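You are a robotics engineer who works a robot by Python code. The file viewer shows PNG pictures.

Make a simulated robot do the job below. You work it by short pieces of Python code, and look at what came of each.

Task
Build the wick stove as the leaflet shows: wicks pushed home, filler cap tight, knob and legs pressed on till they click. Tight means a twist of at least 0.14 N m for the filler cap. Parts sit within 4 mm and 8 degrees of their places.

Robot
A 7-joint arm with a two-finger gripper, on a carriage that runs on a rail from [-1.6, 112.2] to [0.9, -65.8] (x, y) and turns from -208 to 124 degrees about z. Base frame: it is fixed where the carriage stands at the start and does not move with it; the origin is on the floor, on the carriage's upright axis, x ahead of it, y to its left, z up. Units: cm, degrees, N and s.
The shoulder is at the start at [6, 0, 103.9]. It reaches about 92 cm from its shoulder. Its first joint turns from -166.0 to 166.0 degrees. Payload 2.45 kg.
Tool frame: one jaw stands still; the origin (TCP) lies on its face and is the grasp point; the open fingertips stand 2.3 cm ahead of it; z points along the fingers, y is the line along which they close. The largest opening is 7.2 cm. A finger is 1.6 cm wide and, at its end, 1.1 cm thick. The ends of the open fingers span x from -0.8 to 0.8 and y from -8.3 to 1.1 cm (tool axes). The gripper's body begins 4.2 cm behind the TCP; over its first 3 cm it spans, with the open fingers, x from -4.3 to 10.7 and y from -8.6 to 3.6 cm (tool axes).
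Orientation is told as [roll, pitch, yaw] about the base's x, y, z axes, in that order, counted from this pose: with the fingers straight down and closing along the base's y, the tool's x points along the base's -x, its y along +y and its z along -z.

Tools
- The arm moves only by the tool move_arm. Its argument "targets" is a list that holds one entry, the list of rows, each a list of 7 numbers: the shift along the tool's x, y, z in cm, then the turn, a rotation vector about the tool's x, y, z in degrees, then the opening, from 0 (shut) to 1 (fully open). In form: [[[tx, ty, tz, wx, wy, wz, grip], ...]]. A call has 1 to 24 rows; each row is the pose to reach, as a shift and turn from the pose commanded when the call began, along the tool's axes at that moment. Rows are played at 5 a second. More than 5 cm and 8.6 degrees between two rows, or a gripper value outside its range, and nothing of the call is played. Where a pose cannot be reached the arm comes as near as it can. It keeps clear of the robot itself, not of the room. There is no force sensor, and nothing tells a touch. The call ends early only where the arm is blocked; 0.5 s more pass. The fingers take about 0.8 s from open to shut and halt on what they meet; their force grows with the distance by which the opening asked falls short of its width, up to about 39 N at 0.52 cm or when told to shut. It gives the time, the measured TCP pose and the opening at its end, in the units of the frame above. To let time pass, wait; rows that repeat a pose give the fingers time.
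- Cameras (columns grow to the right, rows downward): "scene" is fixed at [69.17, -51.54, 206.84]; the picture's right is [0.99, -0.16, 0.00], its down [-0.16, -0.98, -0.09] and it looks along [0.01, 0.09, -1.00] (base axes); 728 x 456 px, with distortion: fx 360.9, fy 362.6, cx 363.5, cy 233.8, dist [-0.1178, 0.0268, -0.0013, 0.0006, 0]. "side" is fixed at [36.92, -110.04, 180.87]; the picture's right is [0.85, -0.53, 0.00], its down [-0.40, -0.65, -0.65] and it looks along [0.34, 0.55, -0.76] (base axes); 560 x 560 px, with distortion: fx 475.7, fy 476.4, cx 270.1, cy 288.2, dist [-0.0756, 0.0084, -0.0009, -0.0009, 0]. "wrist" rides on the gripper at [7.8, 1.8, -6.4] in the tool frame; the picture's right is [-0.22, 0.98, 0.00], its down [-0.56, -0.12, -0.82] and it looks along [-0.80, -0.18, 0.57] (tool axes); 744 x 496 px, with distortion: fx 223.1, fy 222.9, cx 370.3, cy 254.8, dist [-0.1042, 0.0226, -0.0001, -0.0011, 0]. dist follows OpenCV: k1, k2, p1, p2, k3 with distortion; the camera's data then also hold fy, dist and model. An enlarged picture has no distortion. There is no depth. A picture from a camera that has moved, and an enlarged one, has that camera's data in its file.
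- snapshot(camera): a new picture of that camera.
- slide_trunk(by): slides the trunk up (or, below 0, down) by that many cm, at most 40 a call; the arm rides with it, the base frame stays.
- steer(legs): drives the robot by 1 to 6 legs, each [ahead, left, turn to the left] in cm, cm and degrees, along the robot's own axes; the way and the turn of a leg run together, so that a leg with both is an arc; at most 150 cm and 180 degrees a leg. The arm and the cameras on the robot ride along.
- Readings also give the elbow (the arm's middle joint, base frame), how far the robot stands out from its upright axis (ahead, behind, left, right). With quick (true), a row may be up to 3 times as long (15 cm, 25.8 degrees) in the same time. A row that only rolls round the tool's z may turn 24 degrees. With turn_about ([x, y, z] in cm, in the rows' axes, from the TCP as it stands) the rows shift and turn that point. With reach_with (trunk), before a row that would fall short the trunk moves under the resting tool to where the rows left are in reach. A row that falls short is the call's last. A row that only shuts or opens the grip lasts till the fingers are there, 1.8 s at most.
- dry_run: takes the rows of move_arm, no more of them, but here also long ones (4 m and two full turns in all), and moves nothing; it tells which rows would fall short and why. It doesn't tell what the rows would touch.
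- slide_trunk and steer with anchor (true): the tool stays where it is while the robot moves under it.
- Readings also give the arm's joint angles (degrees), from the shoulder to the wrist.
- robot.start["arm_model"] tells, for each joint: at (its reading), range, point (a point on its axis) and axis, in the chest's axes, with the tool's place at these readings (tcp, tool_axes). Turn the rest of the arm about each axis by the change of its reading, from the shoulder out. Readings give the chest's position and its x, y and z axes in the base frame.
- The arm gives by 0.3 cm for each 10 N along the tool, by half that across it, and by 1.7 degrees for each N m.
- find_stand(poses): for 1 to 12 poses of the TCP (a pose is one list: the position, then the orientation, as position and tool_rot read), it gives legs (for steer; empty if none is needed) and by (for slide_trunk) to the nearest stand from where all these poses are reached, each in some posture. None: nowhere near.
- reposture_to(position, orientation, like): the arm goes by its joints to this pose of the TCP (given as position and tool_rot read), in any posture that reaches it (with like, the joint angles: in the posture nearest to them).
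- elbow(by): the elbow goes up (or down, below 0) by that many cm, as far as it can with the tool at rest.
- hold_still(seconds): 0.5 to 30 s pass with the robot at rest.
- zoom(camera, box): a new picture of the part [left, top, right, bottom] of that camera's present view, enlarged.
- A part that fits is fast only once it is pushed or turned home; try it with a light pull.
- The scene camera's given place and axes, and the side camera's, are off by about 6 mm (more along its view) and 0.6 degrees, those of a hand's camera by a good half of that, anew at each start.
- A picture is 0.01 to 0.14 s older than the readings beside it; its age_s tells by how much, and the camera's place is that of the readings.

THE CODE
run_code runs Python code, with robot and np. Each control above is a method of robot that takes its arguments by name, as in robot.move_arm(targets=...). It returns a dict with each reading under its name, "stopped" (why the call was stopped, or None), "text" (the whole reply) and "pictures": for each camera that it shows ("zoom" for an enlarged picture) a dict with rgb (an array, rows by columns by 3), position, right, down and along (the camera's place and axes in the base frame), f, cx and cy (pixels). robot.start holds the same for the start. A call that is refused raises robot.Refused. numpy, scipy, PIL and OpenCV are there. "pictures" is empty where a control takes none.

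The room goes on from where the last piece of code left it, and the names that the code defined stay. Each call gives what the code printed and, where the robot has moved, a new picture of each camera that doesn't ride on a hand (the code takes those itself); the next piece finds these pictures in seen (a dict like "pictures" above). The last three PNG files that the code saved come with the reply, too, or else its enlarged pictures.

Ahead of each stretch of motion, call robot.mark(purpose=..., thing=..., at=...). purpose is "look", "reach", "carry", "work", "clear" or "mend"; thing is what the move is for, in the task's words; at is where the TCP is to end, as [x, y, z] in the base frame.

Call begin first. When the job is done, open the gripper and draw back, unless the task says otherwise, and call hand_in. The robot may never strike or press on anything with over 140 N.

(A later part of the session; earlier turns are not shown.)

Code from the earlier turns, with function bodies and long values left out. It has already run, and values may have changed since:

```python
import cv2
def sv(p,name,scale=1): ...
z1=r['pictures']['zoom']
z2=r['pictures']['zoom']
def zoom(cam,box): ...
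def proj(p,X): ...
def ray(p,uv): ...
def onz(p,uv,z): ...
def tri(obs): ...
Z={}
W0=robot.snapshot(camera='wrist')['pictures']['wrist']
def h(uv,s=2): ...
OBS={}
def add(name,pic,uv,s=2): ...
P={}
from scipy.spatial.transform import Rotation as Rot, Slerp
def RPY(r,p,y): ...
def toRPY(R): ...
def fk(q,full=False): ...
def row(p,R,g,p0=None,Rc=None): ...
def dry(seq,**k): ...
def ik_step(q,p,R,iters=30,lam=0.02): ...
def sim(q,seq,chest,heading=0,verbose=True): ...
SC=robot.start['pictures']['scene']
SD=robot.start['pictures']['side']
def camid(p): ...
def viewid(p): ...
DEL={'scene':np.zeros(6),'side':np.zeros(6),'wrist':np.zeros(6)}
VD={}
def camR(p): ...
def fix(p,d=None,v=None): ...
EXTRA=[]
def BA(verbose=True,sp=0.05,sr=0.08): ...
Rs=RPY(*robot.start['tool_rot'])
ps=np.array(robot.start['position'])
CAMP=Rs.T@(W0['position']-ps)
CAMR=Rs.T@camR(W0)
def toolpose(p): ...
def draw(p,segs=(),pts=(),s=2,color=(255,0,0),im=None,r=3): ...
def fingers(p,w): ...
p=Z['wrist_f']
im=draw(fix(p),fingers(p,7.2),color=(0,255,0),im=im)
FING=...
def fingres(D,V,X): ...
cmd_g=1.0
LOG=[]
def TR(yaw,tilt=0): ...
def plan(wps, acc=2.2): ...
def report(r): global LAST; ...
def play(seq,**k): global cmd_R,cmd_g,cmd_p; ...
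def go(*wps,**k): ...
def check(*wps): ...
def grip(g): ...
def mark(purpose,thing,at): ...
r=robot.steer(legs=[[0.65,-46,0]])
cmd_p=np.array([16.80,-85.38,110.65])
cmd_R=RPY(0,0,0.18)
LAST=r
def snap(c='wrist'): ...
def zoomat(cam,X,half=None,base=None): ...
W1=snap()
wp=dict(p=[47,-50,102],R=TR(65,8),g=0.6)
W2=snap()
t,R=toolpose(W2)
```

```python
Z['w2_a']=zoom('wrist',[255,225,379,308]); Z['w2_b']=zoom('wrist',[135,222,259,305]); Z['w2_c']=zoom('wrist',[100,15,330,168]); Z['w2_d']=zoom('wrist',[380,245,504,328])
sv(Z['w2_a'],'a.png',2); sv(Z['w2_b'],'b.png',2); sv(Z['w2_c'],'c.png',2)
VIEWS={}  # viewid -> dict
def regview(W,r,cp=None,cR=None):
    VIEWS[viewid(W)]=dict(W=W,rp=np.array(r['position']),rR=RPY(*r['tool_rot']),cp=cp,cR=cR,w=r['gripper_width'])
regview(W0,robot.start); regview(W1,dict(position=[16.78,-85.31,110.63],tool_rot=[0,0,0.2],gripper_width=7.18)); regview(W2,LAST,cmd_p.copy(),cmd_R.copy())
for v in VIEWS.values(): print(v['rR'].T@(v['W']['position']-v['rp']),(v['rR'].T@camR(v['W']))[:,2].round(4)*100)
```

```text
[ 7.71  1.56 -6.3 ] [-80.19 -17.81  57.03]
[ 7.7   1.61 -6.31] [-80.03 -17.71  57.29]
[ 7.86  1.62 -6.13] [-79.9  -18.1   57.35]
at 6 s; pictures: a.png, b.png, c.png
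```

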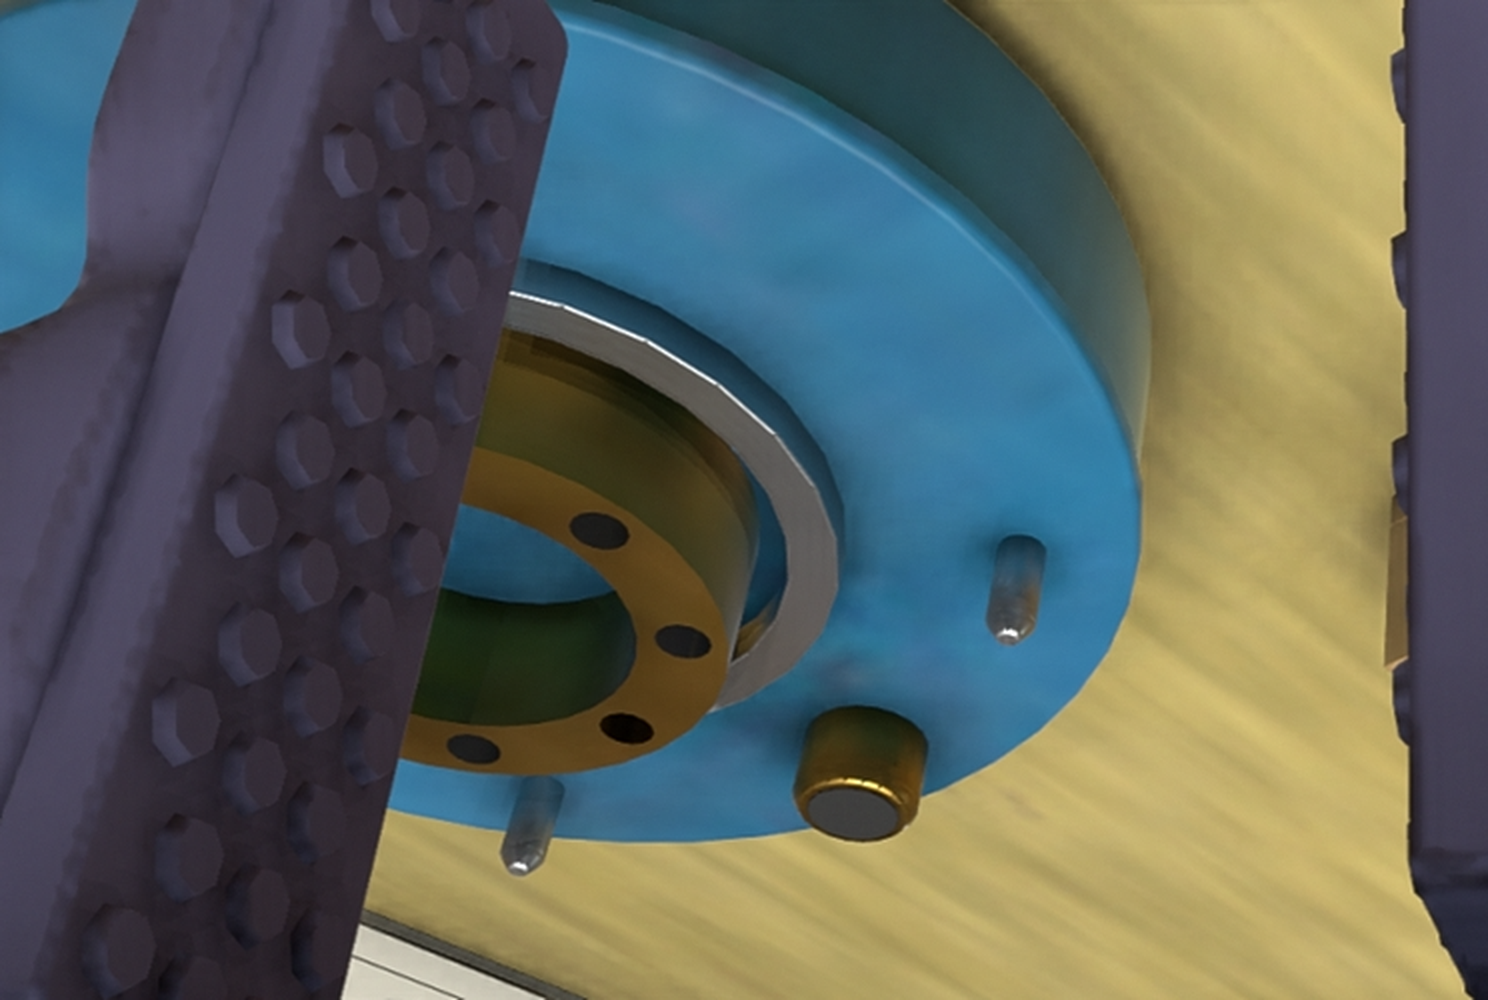

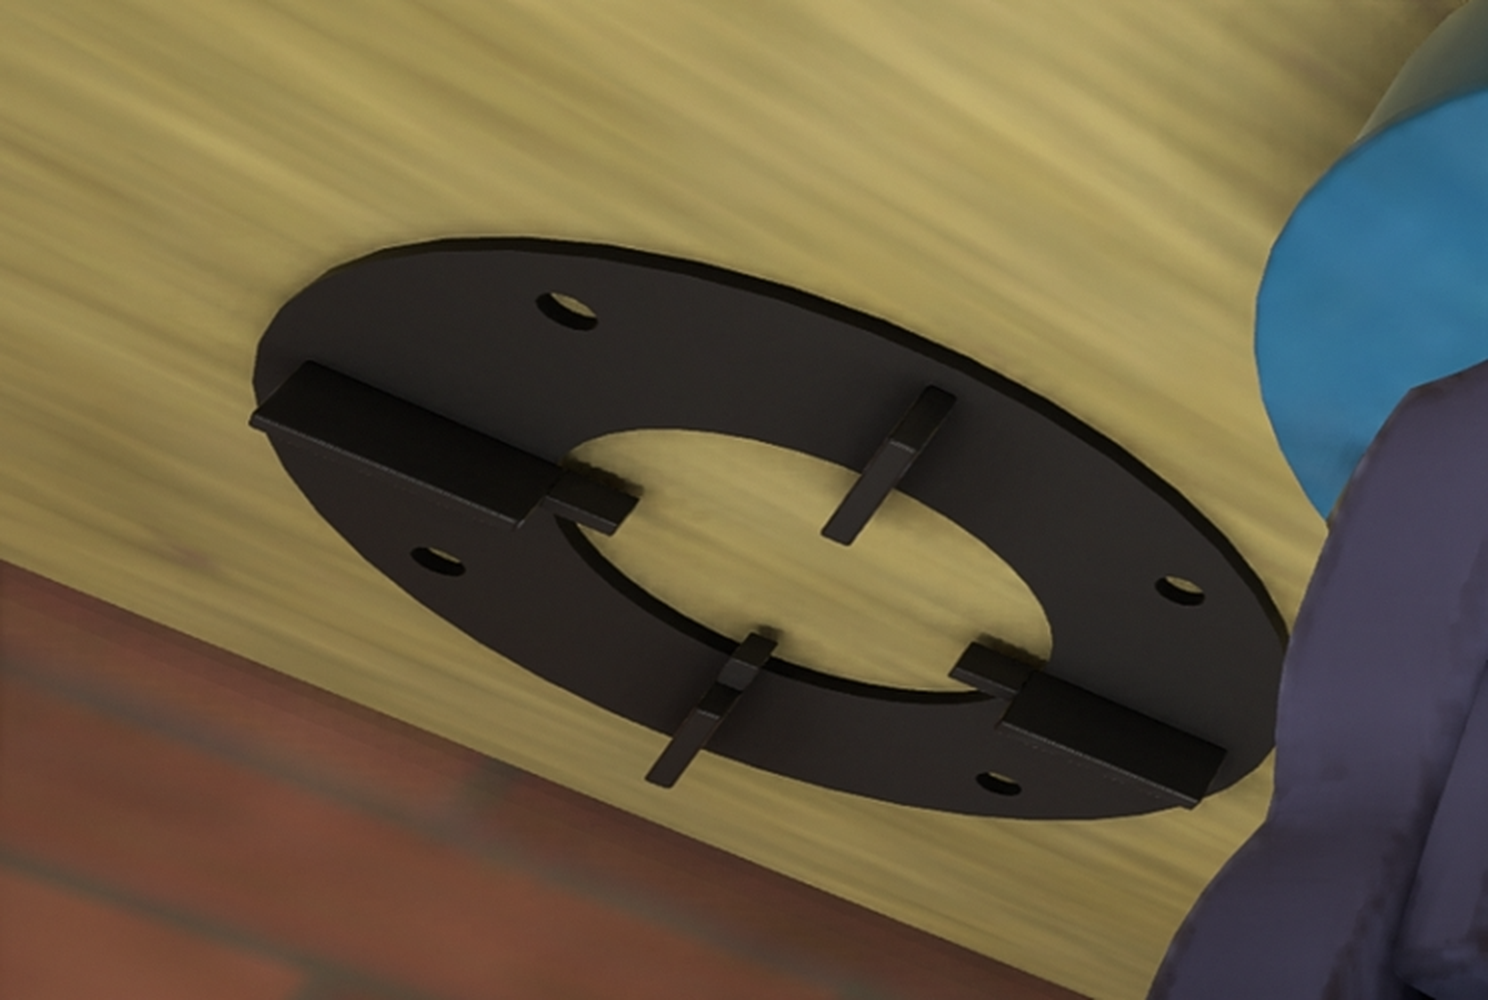

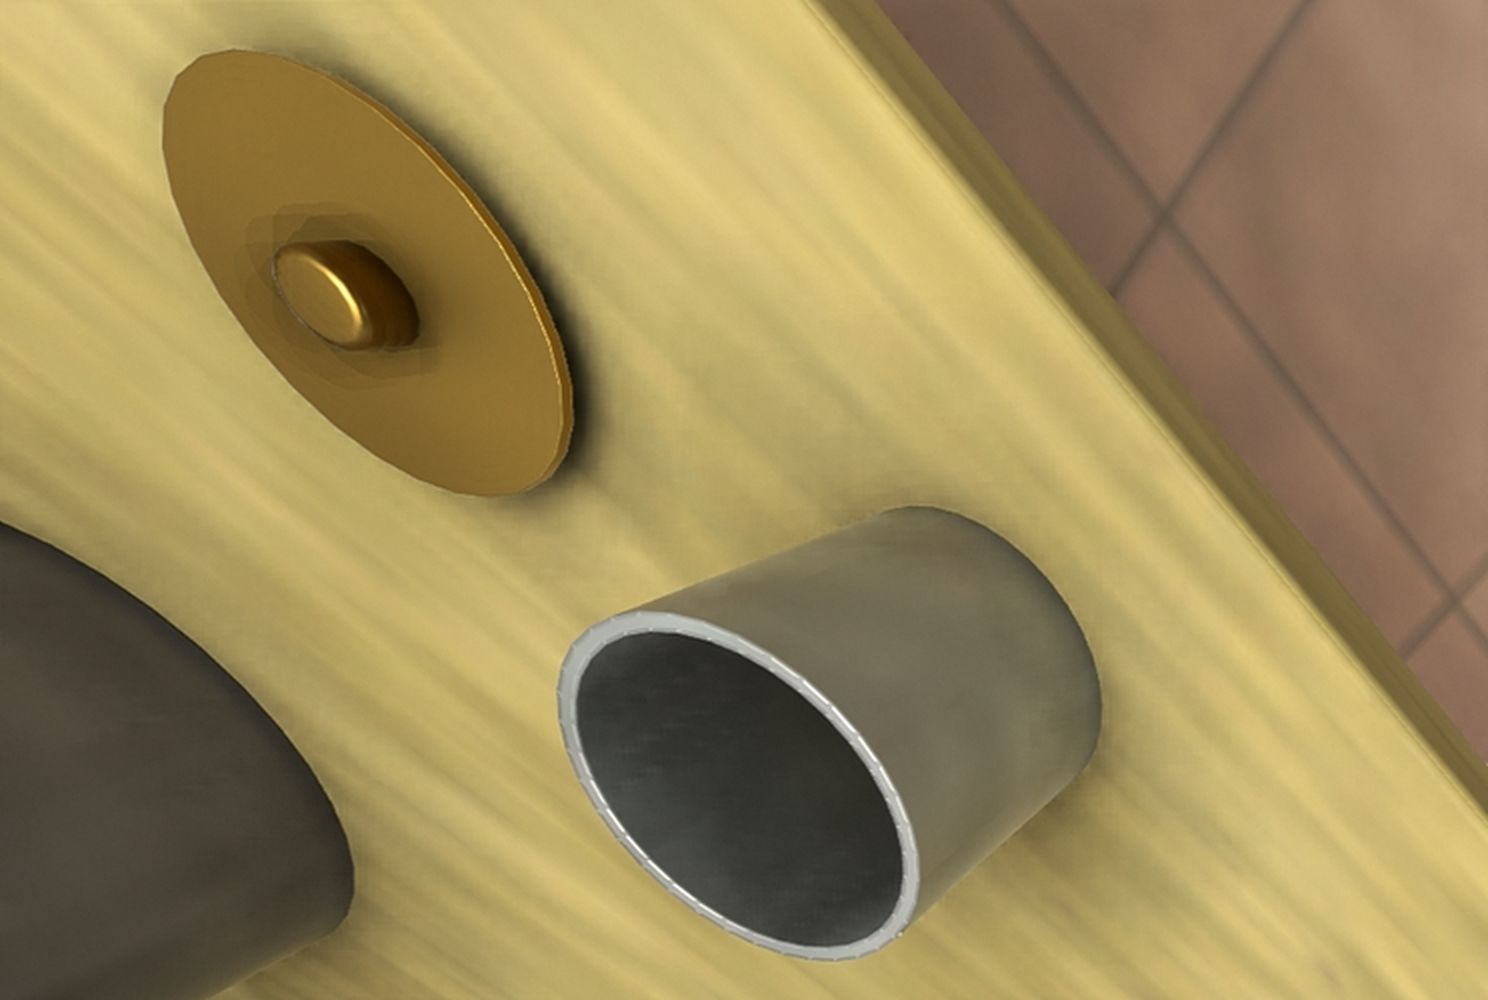

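```python
for n,b in [('hole6',(599,530)),('hole7',(682,641)),('hole0',(626,728)),('hole1',(473,749)),('neck',(855,813)),('stud0',(1009,636)),('stud1',(520,868))]: add(n,Z['w2_a'],b)
for n,b in [('gh3',(566,311)),('gh2',(438,561)),('gh0',(1180,590)),('gh1',(998,783))]: add(n,Z['w2_b'],b)
for n,b in [('gh3',(1099,517)),('gh2',(1070,650)),('gh1',(1421,608)),('cap',(372,155)),('tube2',(736,598))]: add(n,Z['w1_a'],b)
add('spr',Z['w2_c'],(315,295))
def updmount():
    global CAMP,CAMR
    CAMP=np.mean([v['rR'].T@(v['W']['position']-v['rp']) for v in VIEWS.values()],0)
    CAMR=Rot.from_matrix([v['rR'].T@camR(v['W']) for v in VIEWS.values()]).mean().as_matrix()
def truetool(p,v=None):
    v=VD.get(viewid(p),np.zeros(6)) if v is None else v
    q=fix(p,np.zeros(6),v); M=np.stack([q['right'],q['down'],q['along']],1); R=M@CAMR.T
    return q['position']-R@CAMP,R
def readres(D,V,X):
    views=sorted({viewid(p) for n in OBS if len(OBS[n])>=2 for p,_ in OBS[n] if camid(p)=='wrist'}); out=[]
    for k,v in zip(views,V):
        e=VIEWS[k]; t,R=truetool(e['W'],v)
        out+= [(t-e['rp'])/0.09,np.degrees(Rot.from_matrix(R@e['rR'].T).as_rotvec())/0.11]
    return np.concatenate(out)
EXTRA[:]=[fingres,readres]; updmount()
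SDV,sdc=BA(sp=0.09,sr=0.11)
for n in ['hole0','hole4','wick3','wick4','gh0','cap','leg0']: print(n,P[n],SDV[n])
RW=TR(150,20); RWICK=0.33
def tcp_for(X,R,G): return np.array(X,float)-R@np.array(G,float)
GW=[0,-0.33-0.25,1.6]
tgt=tcp_for(P['wick3']+[0,0,-0.75+4.5],RW,GW)
wp=dict(p=tgt,R=RW,g=0.25); check(wp); go(wp)
W3=snap(); regview(W3,LAST,cmd_p.copy(),cmd_R.copy()); sv(W3,'a.png',2)
```

```text
big side None blk0 [ 0.4  -1.65]
  big wrist 1 tube2 [-1.71  0.65]
rms 0.5025019015138397
{'scene': array([-0.5 ,  0.43, -0.12,  0.13, -0.06, -0.91]), 'side': array([-0.51, -0.01, -0.62, -0.08,  0.21,  0.54]), 'wrist': array([-0.09,  0.05,  0.3 ,  0.07,  0.16, -0.11])}
[[ 0.01 -0.04 -0.01  0.04 -0.06 -0.03]
 [-0.02 -0.03 -0.01  0.    0.    0.  ]
 [-0.01  0.09  0.04 -0.04  0.07  0.01]]
hole0 [ 73.84 -35.75  85.53] [0.12 0.12 0.12]
hole4 [ 73.85 -42.91  85.53] [0.12 0.11 0.12]
wick3 [ 58.25 -24.22  87.38] [0.11 0.1  0.11]
wick4 [ 62.76 -12.09  87.39] [0.12 0.13 0.11]
gh0 [ 94.4  -43.9   78.44] [0.16 0.15 0.13]
cap [ 65.67 -80.04  79.84] [0.14 0.1  0.12]
leg0 [75.82  8.01 92.82] [0.16 0.17 0.12]
12 rows; every row is in reach
t=8.6 cmd=[ 57.49 -24.45  92.64] err=[ 0.03 -0.02 -0.12] rot_err=[-0.08  0.05 -0.23] w=1.77 q=[-21.  40.  10. 103. -54.  41. -96.] stop=None
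at 9 s; pictures: scene, side, a.png
```

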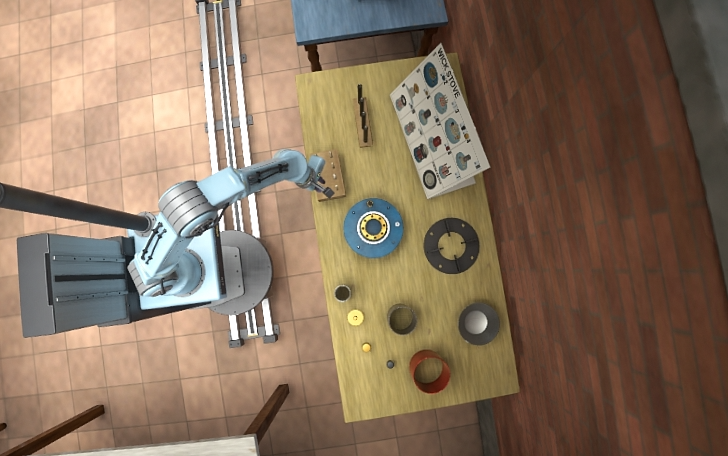

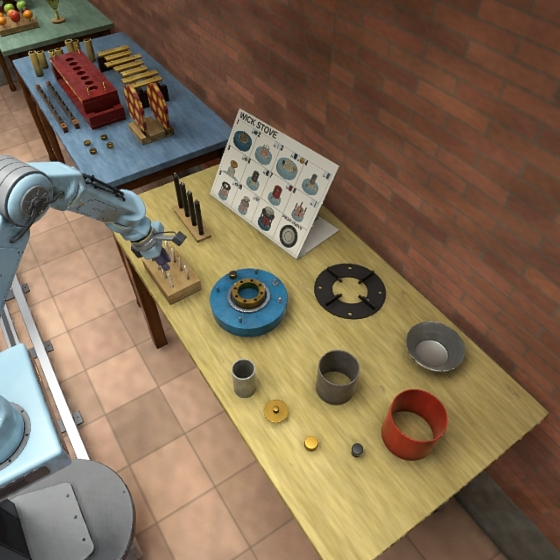

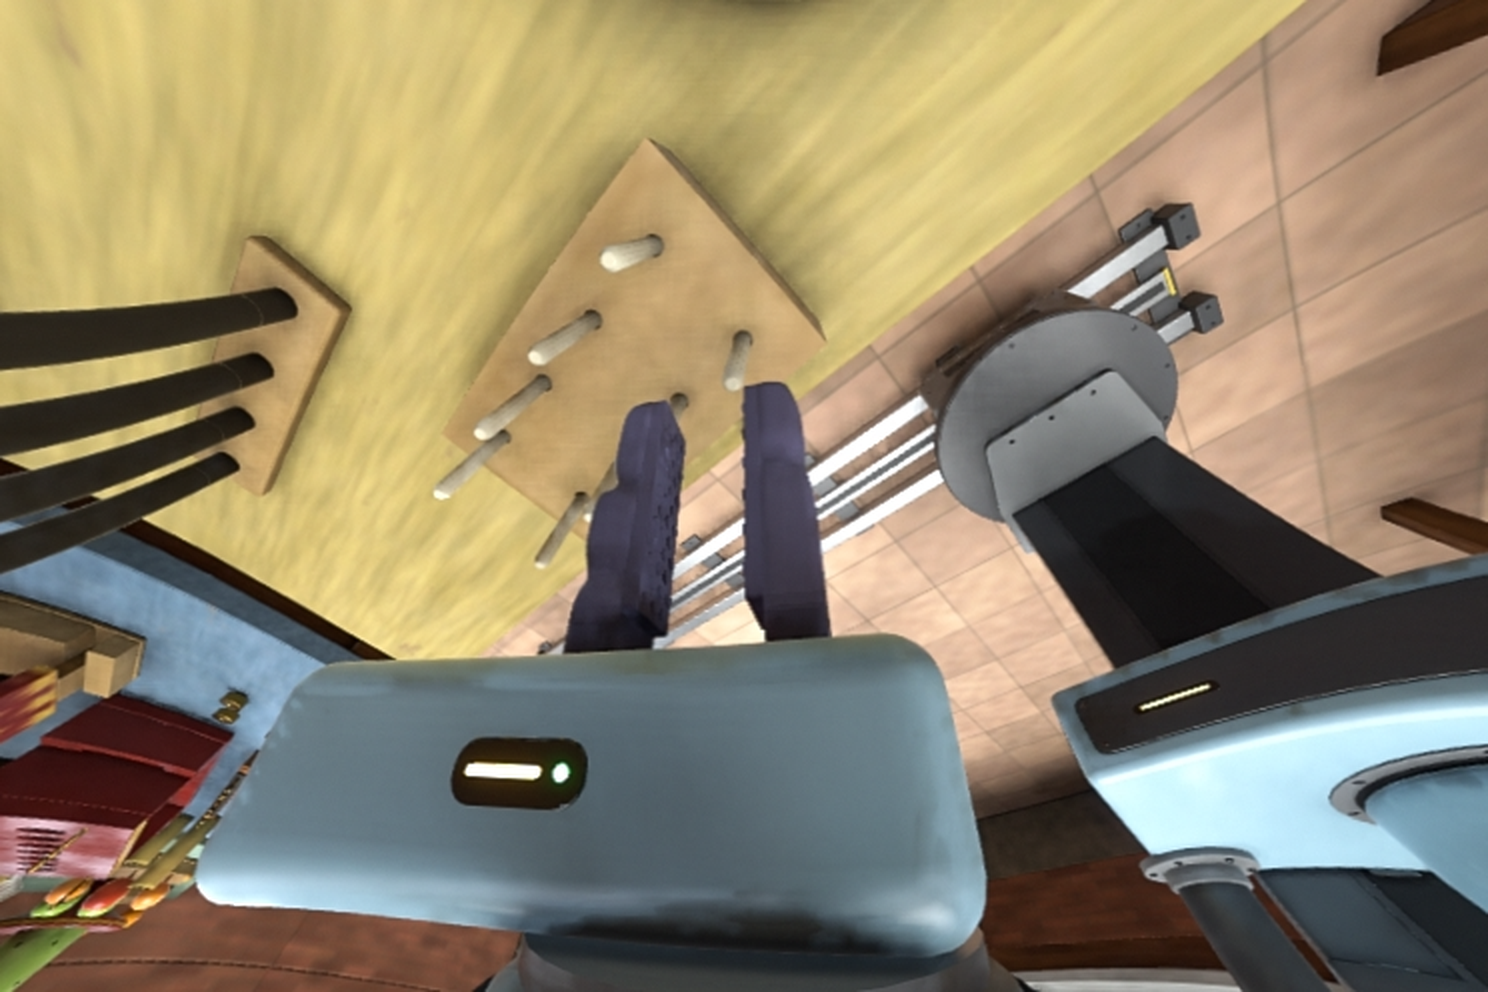

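```python
Z['w3_a']=zoom('wrist',[290,110,425,200]); Z['w3_b']=zoom('wrist',[200,160,400,293]); Z['w3_c']=zoom('wrist',[240,60,420,180])
for k,f in zip(['w3_a','w3_b','w3_c'],'abc'):
    p=fix(Z[k]); sv(draw(p,pts=[P[n] for n in P if n.startswith(('wick','blk'))],r=2),f+'.png')
```

```text
at 9 s; pictures: a.png, b.png, c.png
```

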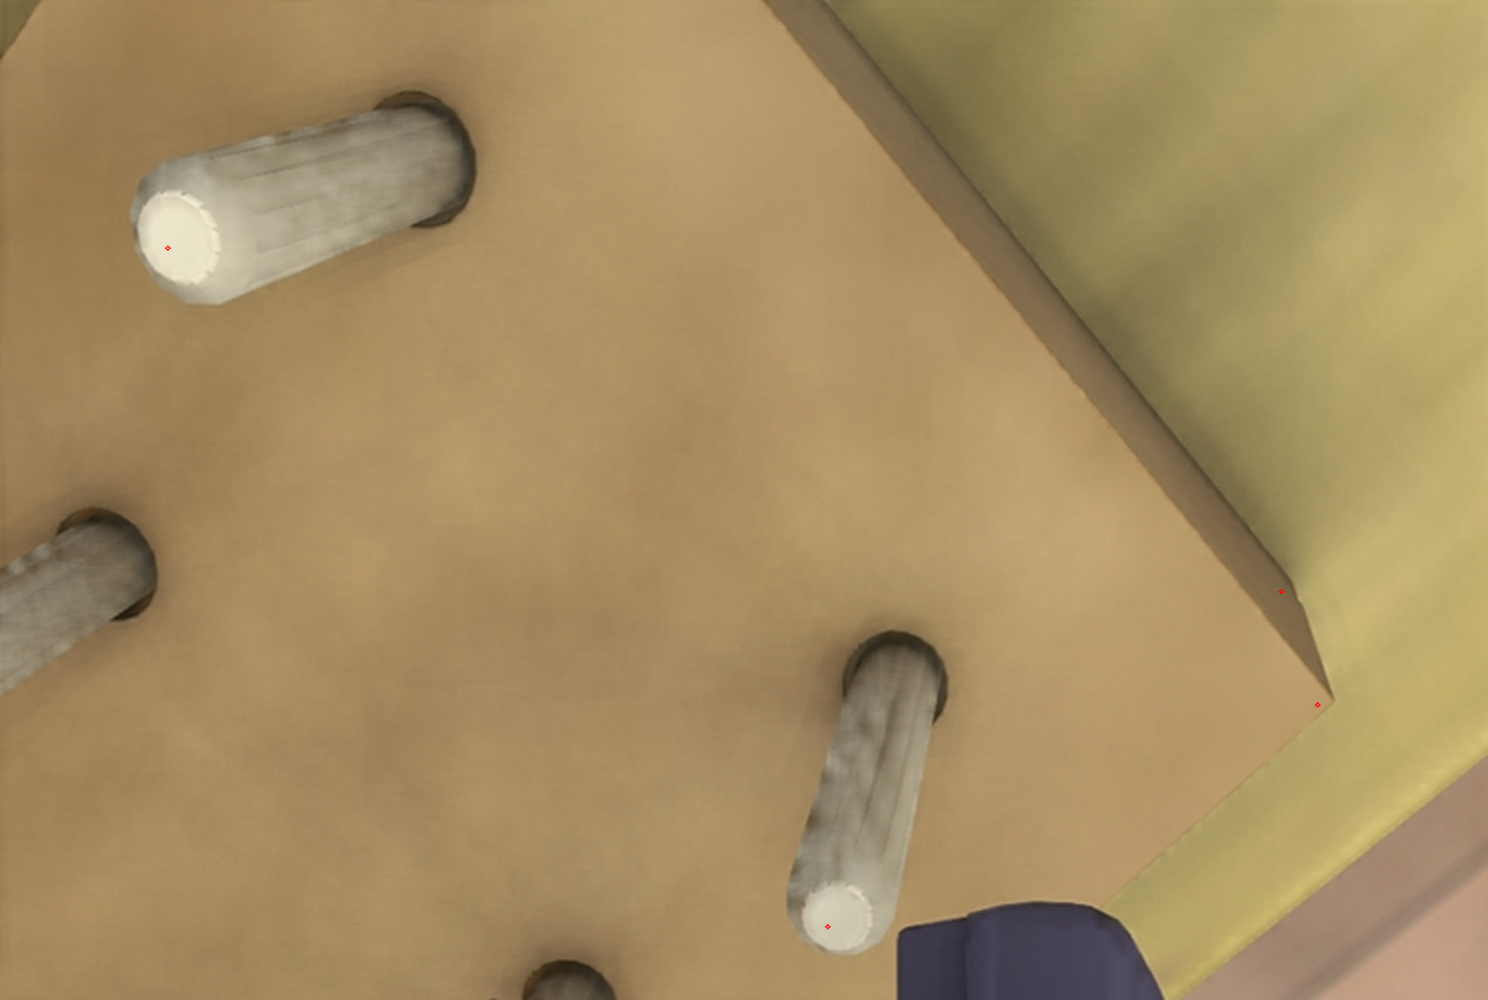

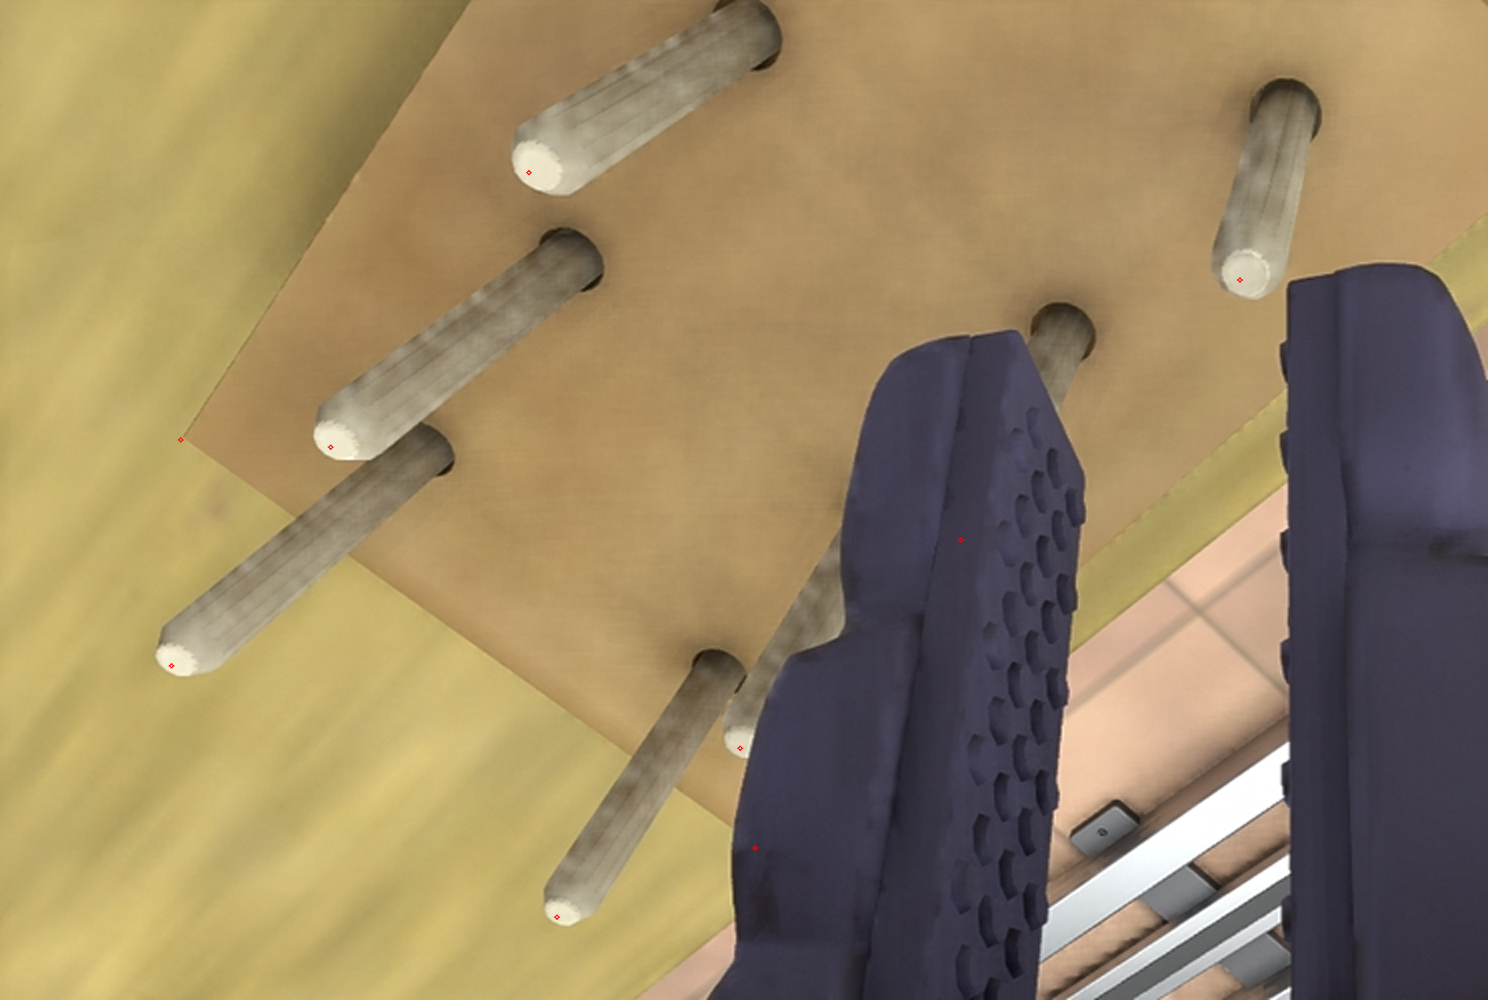

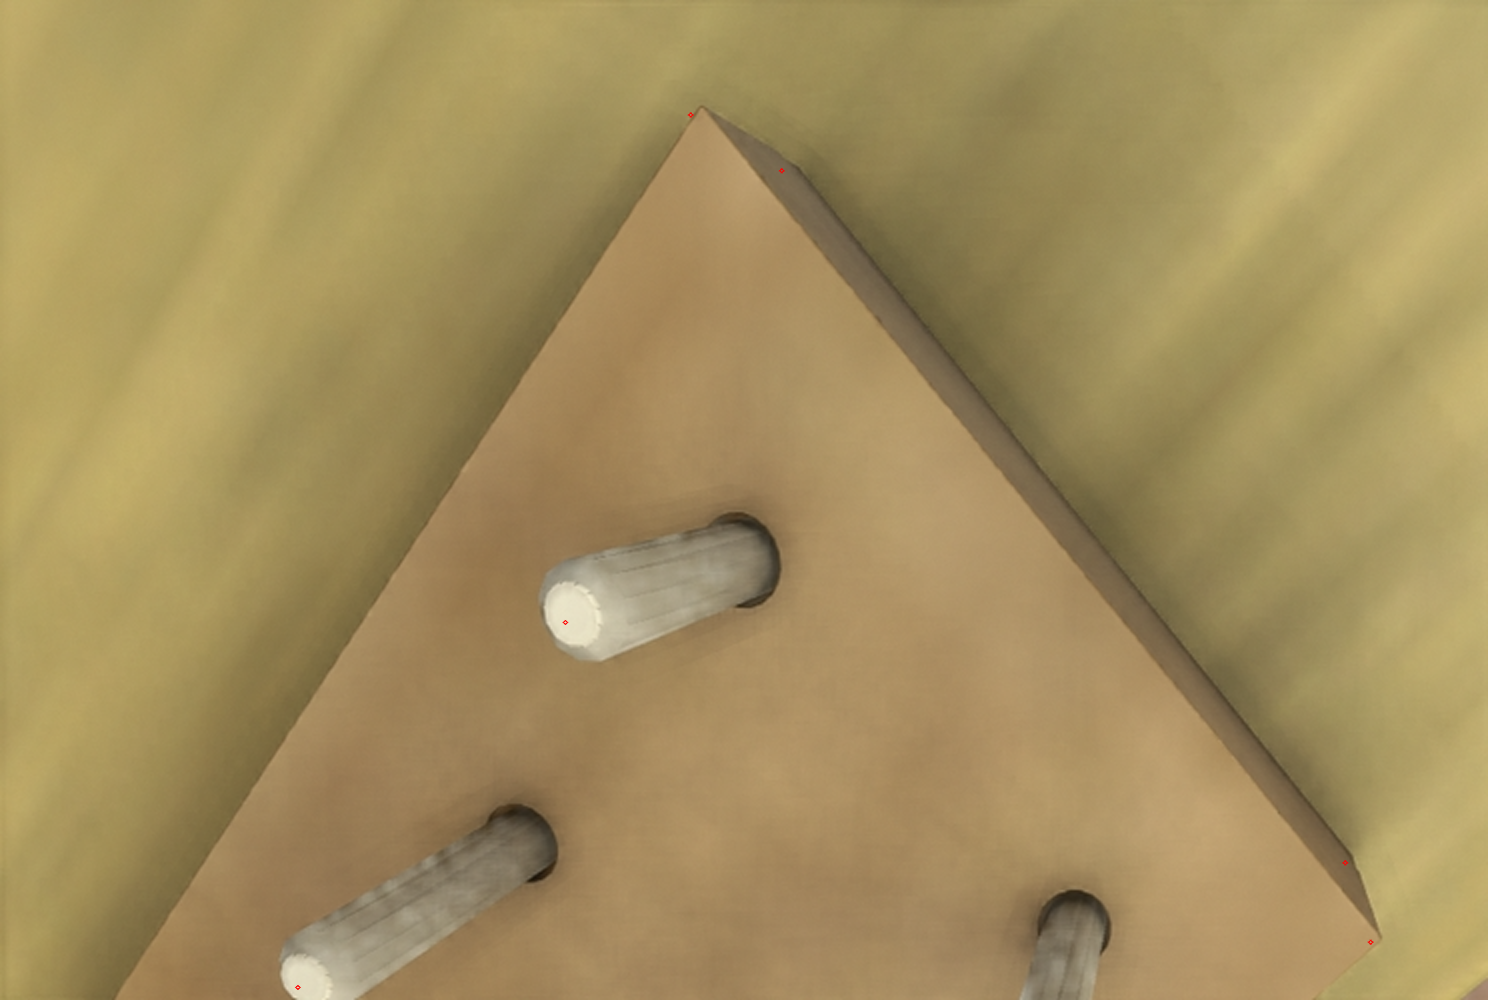

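```python
add('wick7',Z['w3_a'],(179,238)); add('wick3',Z['w3_a'],(838,917)); add('blk3',Z['w3_a'],(1334,700))
for n,b in [('wick6',(537,166)),('wick5',(336,440)),('wick4',(176,660)),('wick0',(562,912)),('blk1',(184,437))]: add(n,Z['w3_b'],b)
add('blk2',Z['w3_c'],(702,105))
FING2=[('wrist_f',[.75,.07,2.3],(1017,188)),('wrist_f',[.75,-7.27,2.3],(400,299)),('wrist_f',[-.75,-7.27,2.3],(481,379)),('w3_b',[.75,-1.86,2.3],(1018,331)),('w3_b',[-.75,-1.86,2.3],(1084,474)),('w3_b',[.75,.07,2.3],(1288,282))]
def fingres(D,V,X):
    out=[]
    for k,F,uv in FING2:
        p=Z[k]; t,R=toolpose(p); q=fix(p,D['wrist'],np.zeros(6))
        out.append((proj(q,R@np.array(F)+t)[0]-h(uv))/(0.04*p['f']/11))
    return np.concatenate(out)
EXTRA[:]=[fingres,readres]; updmount()
SDV,sdc=BA(sp=0.09,sr=0.11); print(sdc[12:],fingres(DEL,None,None))
for n in P:
    if n.startswith(('wick','blk','hole')): print(n,P[n],SDV[n])
t,R=truetool(W3); print('true tool',t,toRPY(R),'cmd',cmd_p,'wick in tool',R.T@(P['wick3']-t))
p=fix(Z['w3_a']); 
a=onz(p,h([(788,895),(895,915)]),P['wick3'][2]-0.45); print('wick dia',np.linalg.norm(a[0]-a[1]))
a=onz(p,h([(803,915),(873,920)]),P['wick3'][2]); print('tip dia',np.linalg.norm(a[0]-a[1]))
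a=onz(p,h([(843,682),(947,688)]),P['blk3'][2]); print('hole dia',np.linalg.norm(a[0]-a[1]),a.mean(0))
```

```text
big side None blk0 [ 0.31 -1.68]
  big wrist 1 tube2 [-1.77  0.63]
rms 0.5060262856536021
{'scene': array([-0.42,  0.4 , -0.18,  0.12, -0.09, -0.89]), 'side': array([-0.5 , -0.02, -0.68, -0.09,  0.22,  0.57]), 'wrist': array([-0.11,  0.05,  0.3 ,  0.07,  0.12, -0.12])}
[[ 0.05 -0.05 -0.03  0.04 -0.05 -0.02]
 [ 0.   -0.04 -0.03 -0.    0.01  0.01]
 [ 0.01  0.09  0.03 -0.03  0.09  0.03]
 [-0.06  0.01  0.05 -0.   -0.04 -0.03]]
[0.03 0.03 0.06 0.07 0.08 0.08] [-0.39  0.61 -0.18 -0.26 -0.13  0.19  0.17 -0.53  0.35  0.13  0.17 -0.21]
hole0 [ 73.87 -35.76  85.52] [0.07 0.08 0.08]
hole1 [ 76.41 -36.79  85.52] [0.08 0.08 0.08]
hole2 [ 77.46 -39.33  85.52] [0.08 0.09 0.08]
hole3 [ 76.41 -41.87  85.52] [0.08 0.08 0.08]
hole4 [ 73.87 -42.92  85.52] [0.08 0.08 0.08]
hole5 [ 71.32 -41.86  85.52] [0.07 0.08 0.08]
hole6 [ 70.28 -39.34  85.52] [0.07 0.07 0.08]
hole7 [ 71.32 -36.81  85.52] [0.07 0.08 0.08]
wick0 [ 57.84 -12.26  87.36] [0.07 0.08 0.08]
wick1 [ 57.96 -16.25  87.37] [0.07 0.08 0.08]
wick2 [ 58.13 -20.22  87.36] [0.06 0.07 0.08]
wick3 [ 58.29 -24.2   87.36] [0.06 0.07 0.08]
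wick4 [ 62.8  -12.07  87.37] [0.07 0.08 0.08]
wick5 [ 62.96 -16.06  87.36] [0.07 0.08 0.08]
wick6 [ 63.11 -20.02  87.36] [0.06 0.08 0.08]
wick7 [ 63.26 -24.01  87.36] [0.06 0.07 0.08]
blk0 [55.29 -9.87 81.94] [0.07 0.08 0.08]
blk1 [65.2  -9.46 81.94] [0.08 0.09 0.08]
blk2 [ 65.85 -26.36  81.95] [0.06 0.07 0.08]
blk3 [ 55.93 -26.75  81.95] [0.06 0.06 0.08]
blk2b [ 65.85 -26.32  78.06] [0.07 0.08 0.09]
blk3b [ 55.97 -26.74  78.06] [0.06 0.07 0.09]
true tool [ 57.49 -24.58  92.56] [  0.1   20.   149.87] cmd [ 57.49 -24.45  92.64] wick in tool [-1.31 -0.74  5.05]
wick dia 0.6829010185364247
tip dia 0.4291138388338152
hole dia 0.8389258747085305 [ 58.3  -24.17  81.95]
at 9 s; pictures: none, as the robot has not moved
```

```python
zl=zoom('side',[240,125,333,218])
# leaflet plane from its four corners
cs=[(156,31),(502,231),(357,555),(54,333)]; cz=[(365,14),(495,362),(323,450),(220,165)]
LC=np.array([tri([(fix(z1),a),(fix(z2),b)])[0] for a,b in zip(cs,cz)]); print(LC)
def rectify(p,u0,u1,v0,v1,ppc=100):
    ex=LC[1]-LC[0]; ey=LC[3]-LC[0]; W=int(np.linalg.norm(ex)*(u1-u0)*ppc); H=int(np.linalg.norm(ey)*(v1-v0)*ppc)
    U,V=np.meshgrid(np.linspace(u0,u1,W),np.linspace(v0,v1,H)); X=LC[0]+U[...,None]*ex+V[...,None]*ey
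    uv=proj(fix(p),X.reshape(-1,3)).reshape(H,W,2).astype(np.float32)
    return cv2.remap(np.ascontiguousarray(p['rgb']),uv[...,0],uv[...,1],cv2.INTER_CUBIC)
sv(rectify(zl,0.26,0.98,0.12,0.42,55),'a.png')
zl2=zoom('side',[215,165,308,258]); sv(rectify(zl2,0.26,0.98,0.68,0.98,55),'b.png')
```

```text
[[102.16  12.57 104.32]
 [109.58 -28.67 104.67]
 [ 95.18 -31.41  78.61]
 [ 87.43  10.14  77.97]]
at 9 s; pictures: a.png, b.png
```

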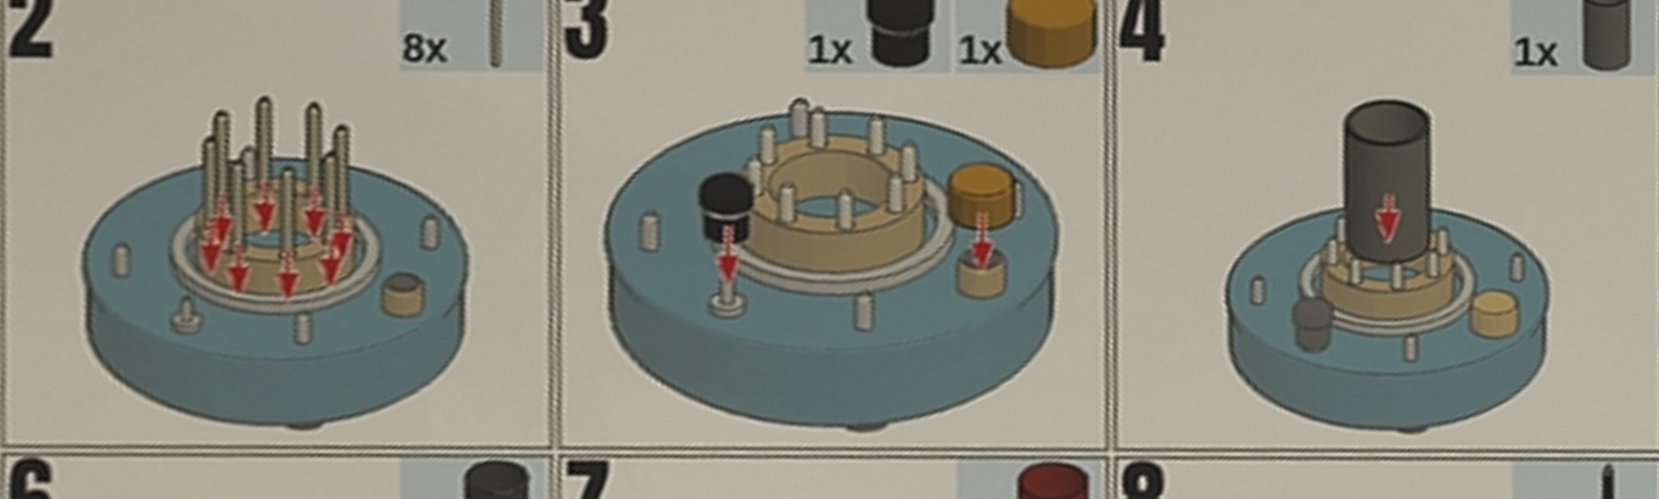

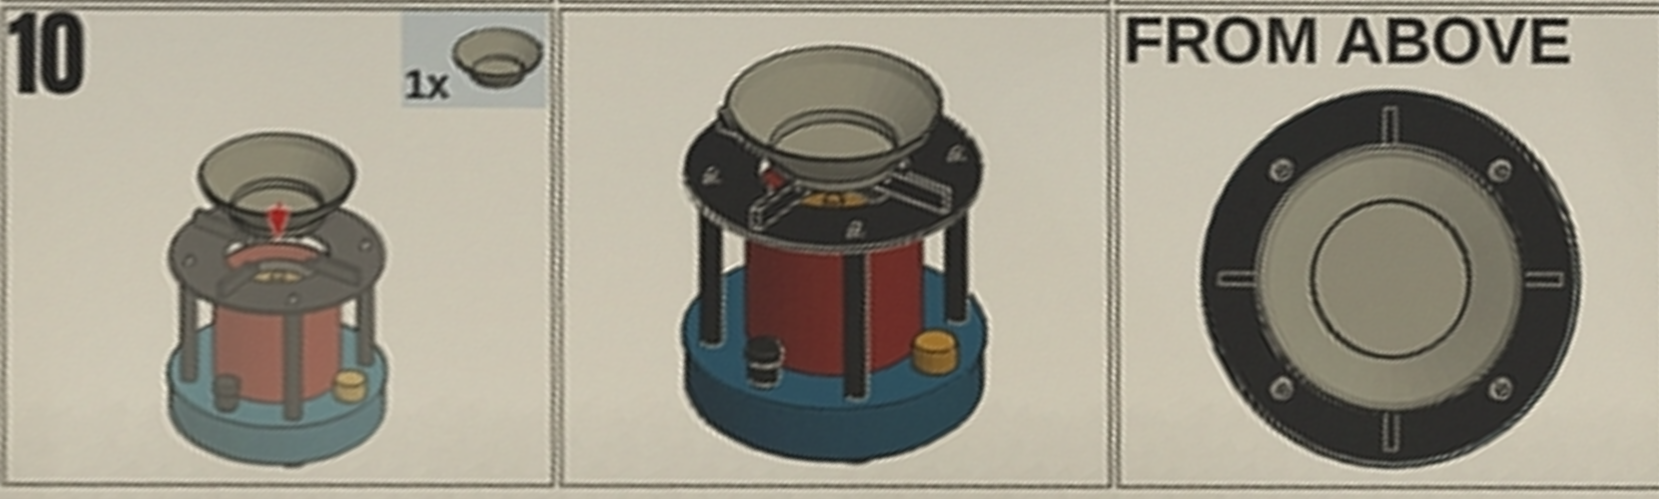

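```python
cmd_p=cmd_p+np.array([0,-0.12,-0.08])
GW=np.array([-0.35,-0.40,2.3])
def wick_grasp(i): return tcp_for(P[f'wick{i}']+[0,0,-1.3],RW,GW)
tg=wick_grasp(3); mark('reach','wick',tg)
yax=RW[:,1]
go(dict(p=tg+[0,0,2.0]+0.12*yax,v=2.0,b=0.8),dict(p=tg,v=1.2))
Wa=snap(); Z['g_a']=zoom('wrist',[300,150,424,233]); sv(Z['g_a'],'a.png',2)
grip(0.0)
Wb=snap(); Z['g_b']=zoom('wrist',[300,150,424,233]); sv(Z['g_b'],'b.png',2)
Z['g_s']=zoomat('side',P['wick3']); sv(Z['g_s'],'c.png',2)
```

```text
t=9.8 cmd=[ 57.69 -24.32  88.34] err=[0.16 0.13 0.01] rot_err=[ 0.05  0.09 -0.2 ] w=1.77 q=[-23.  44.   8. 103. -56.  36. -91.] stop=None
t=10.6 cmd=[ 57.69 -24.32  88.34] err=[0.16 0.15 0.02] rot_err=[0.26 0.08 0.27] w=0.68 q=[-23.  44.   8. 103. -56.  36. -91.] stop=None
at 11 s; pictures: scene, side, a.png, b.png, c.png
```

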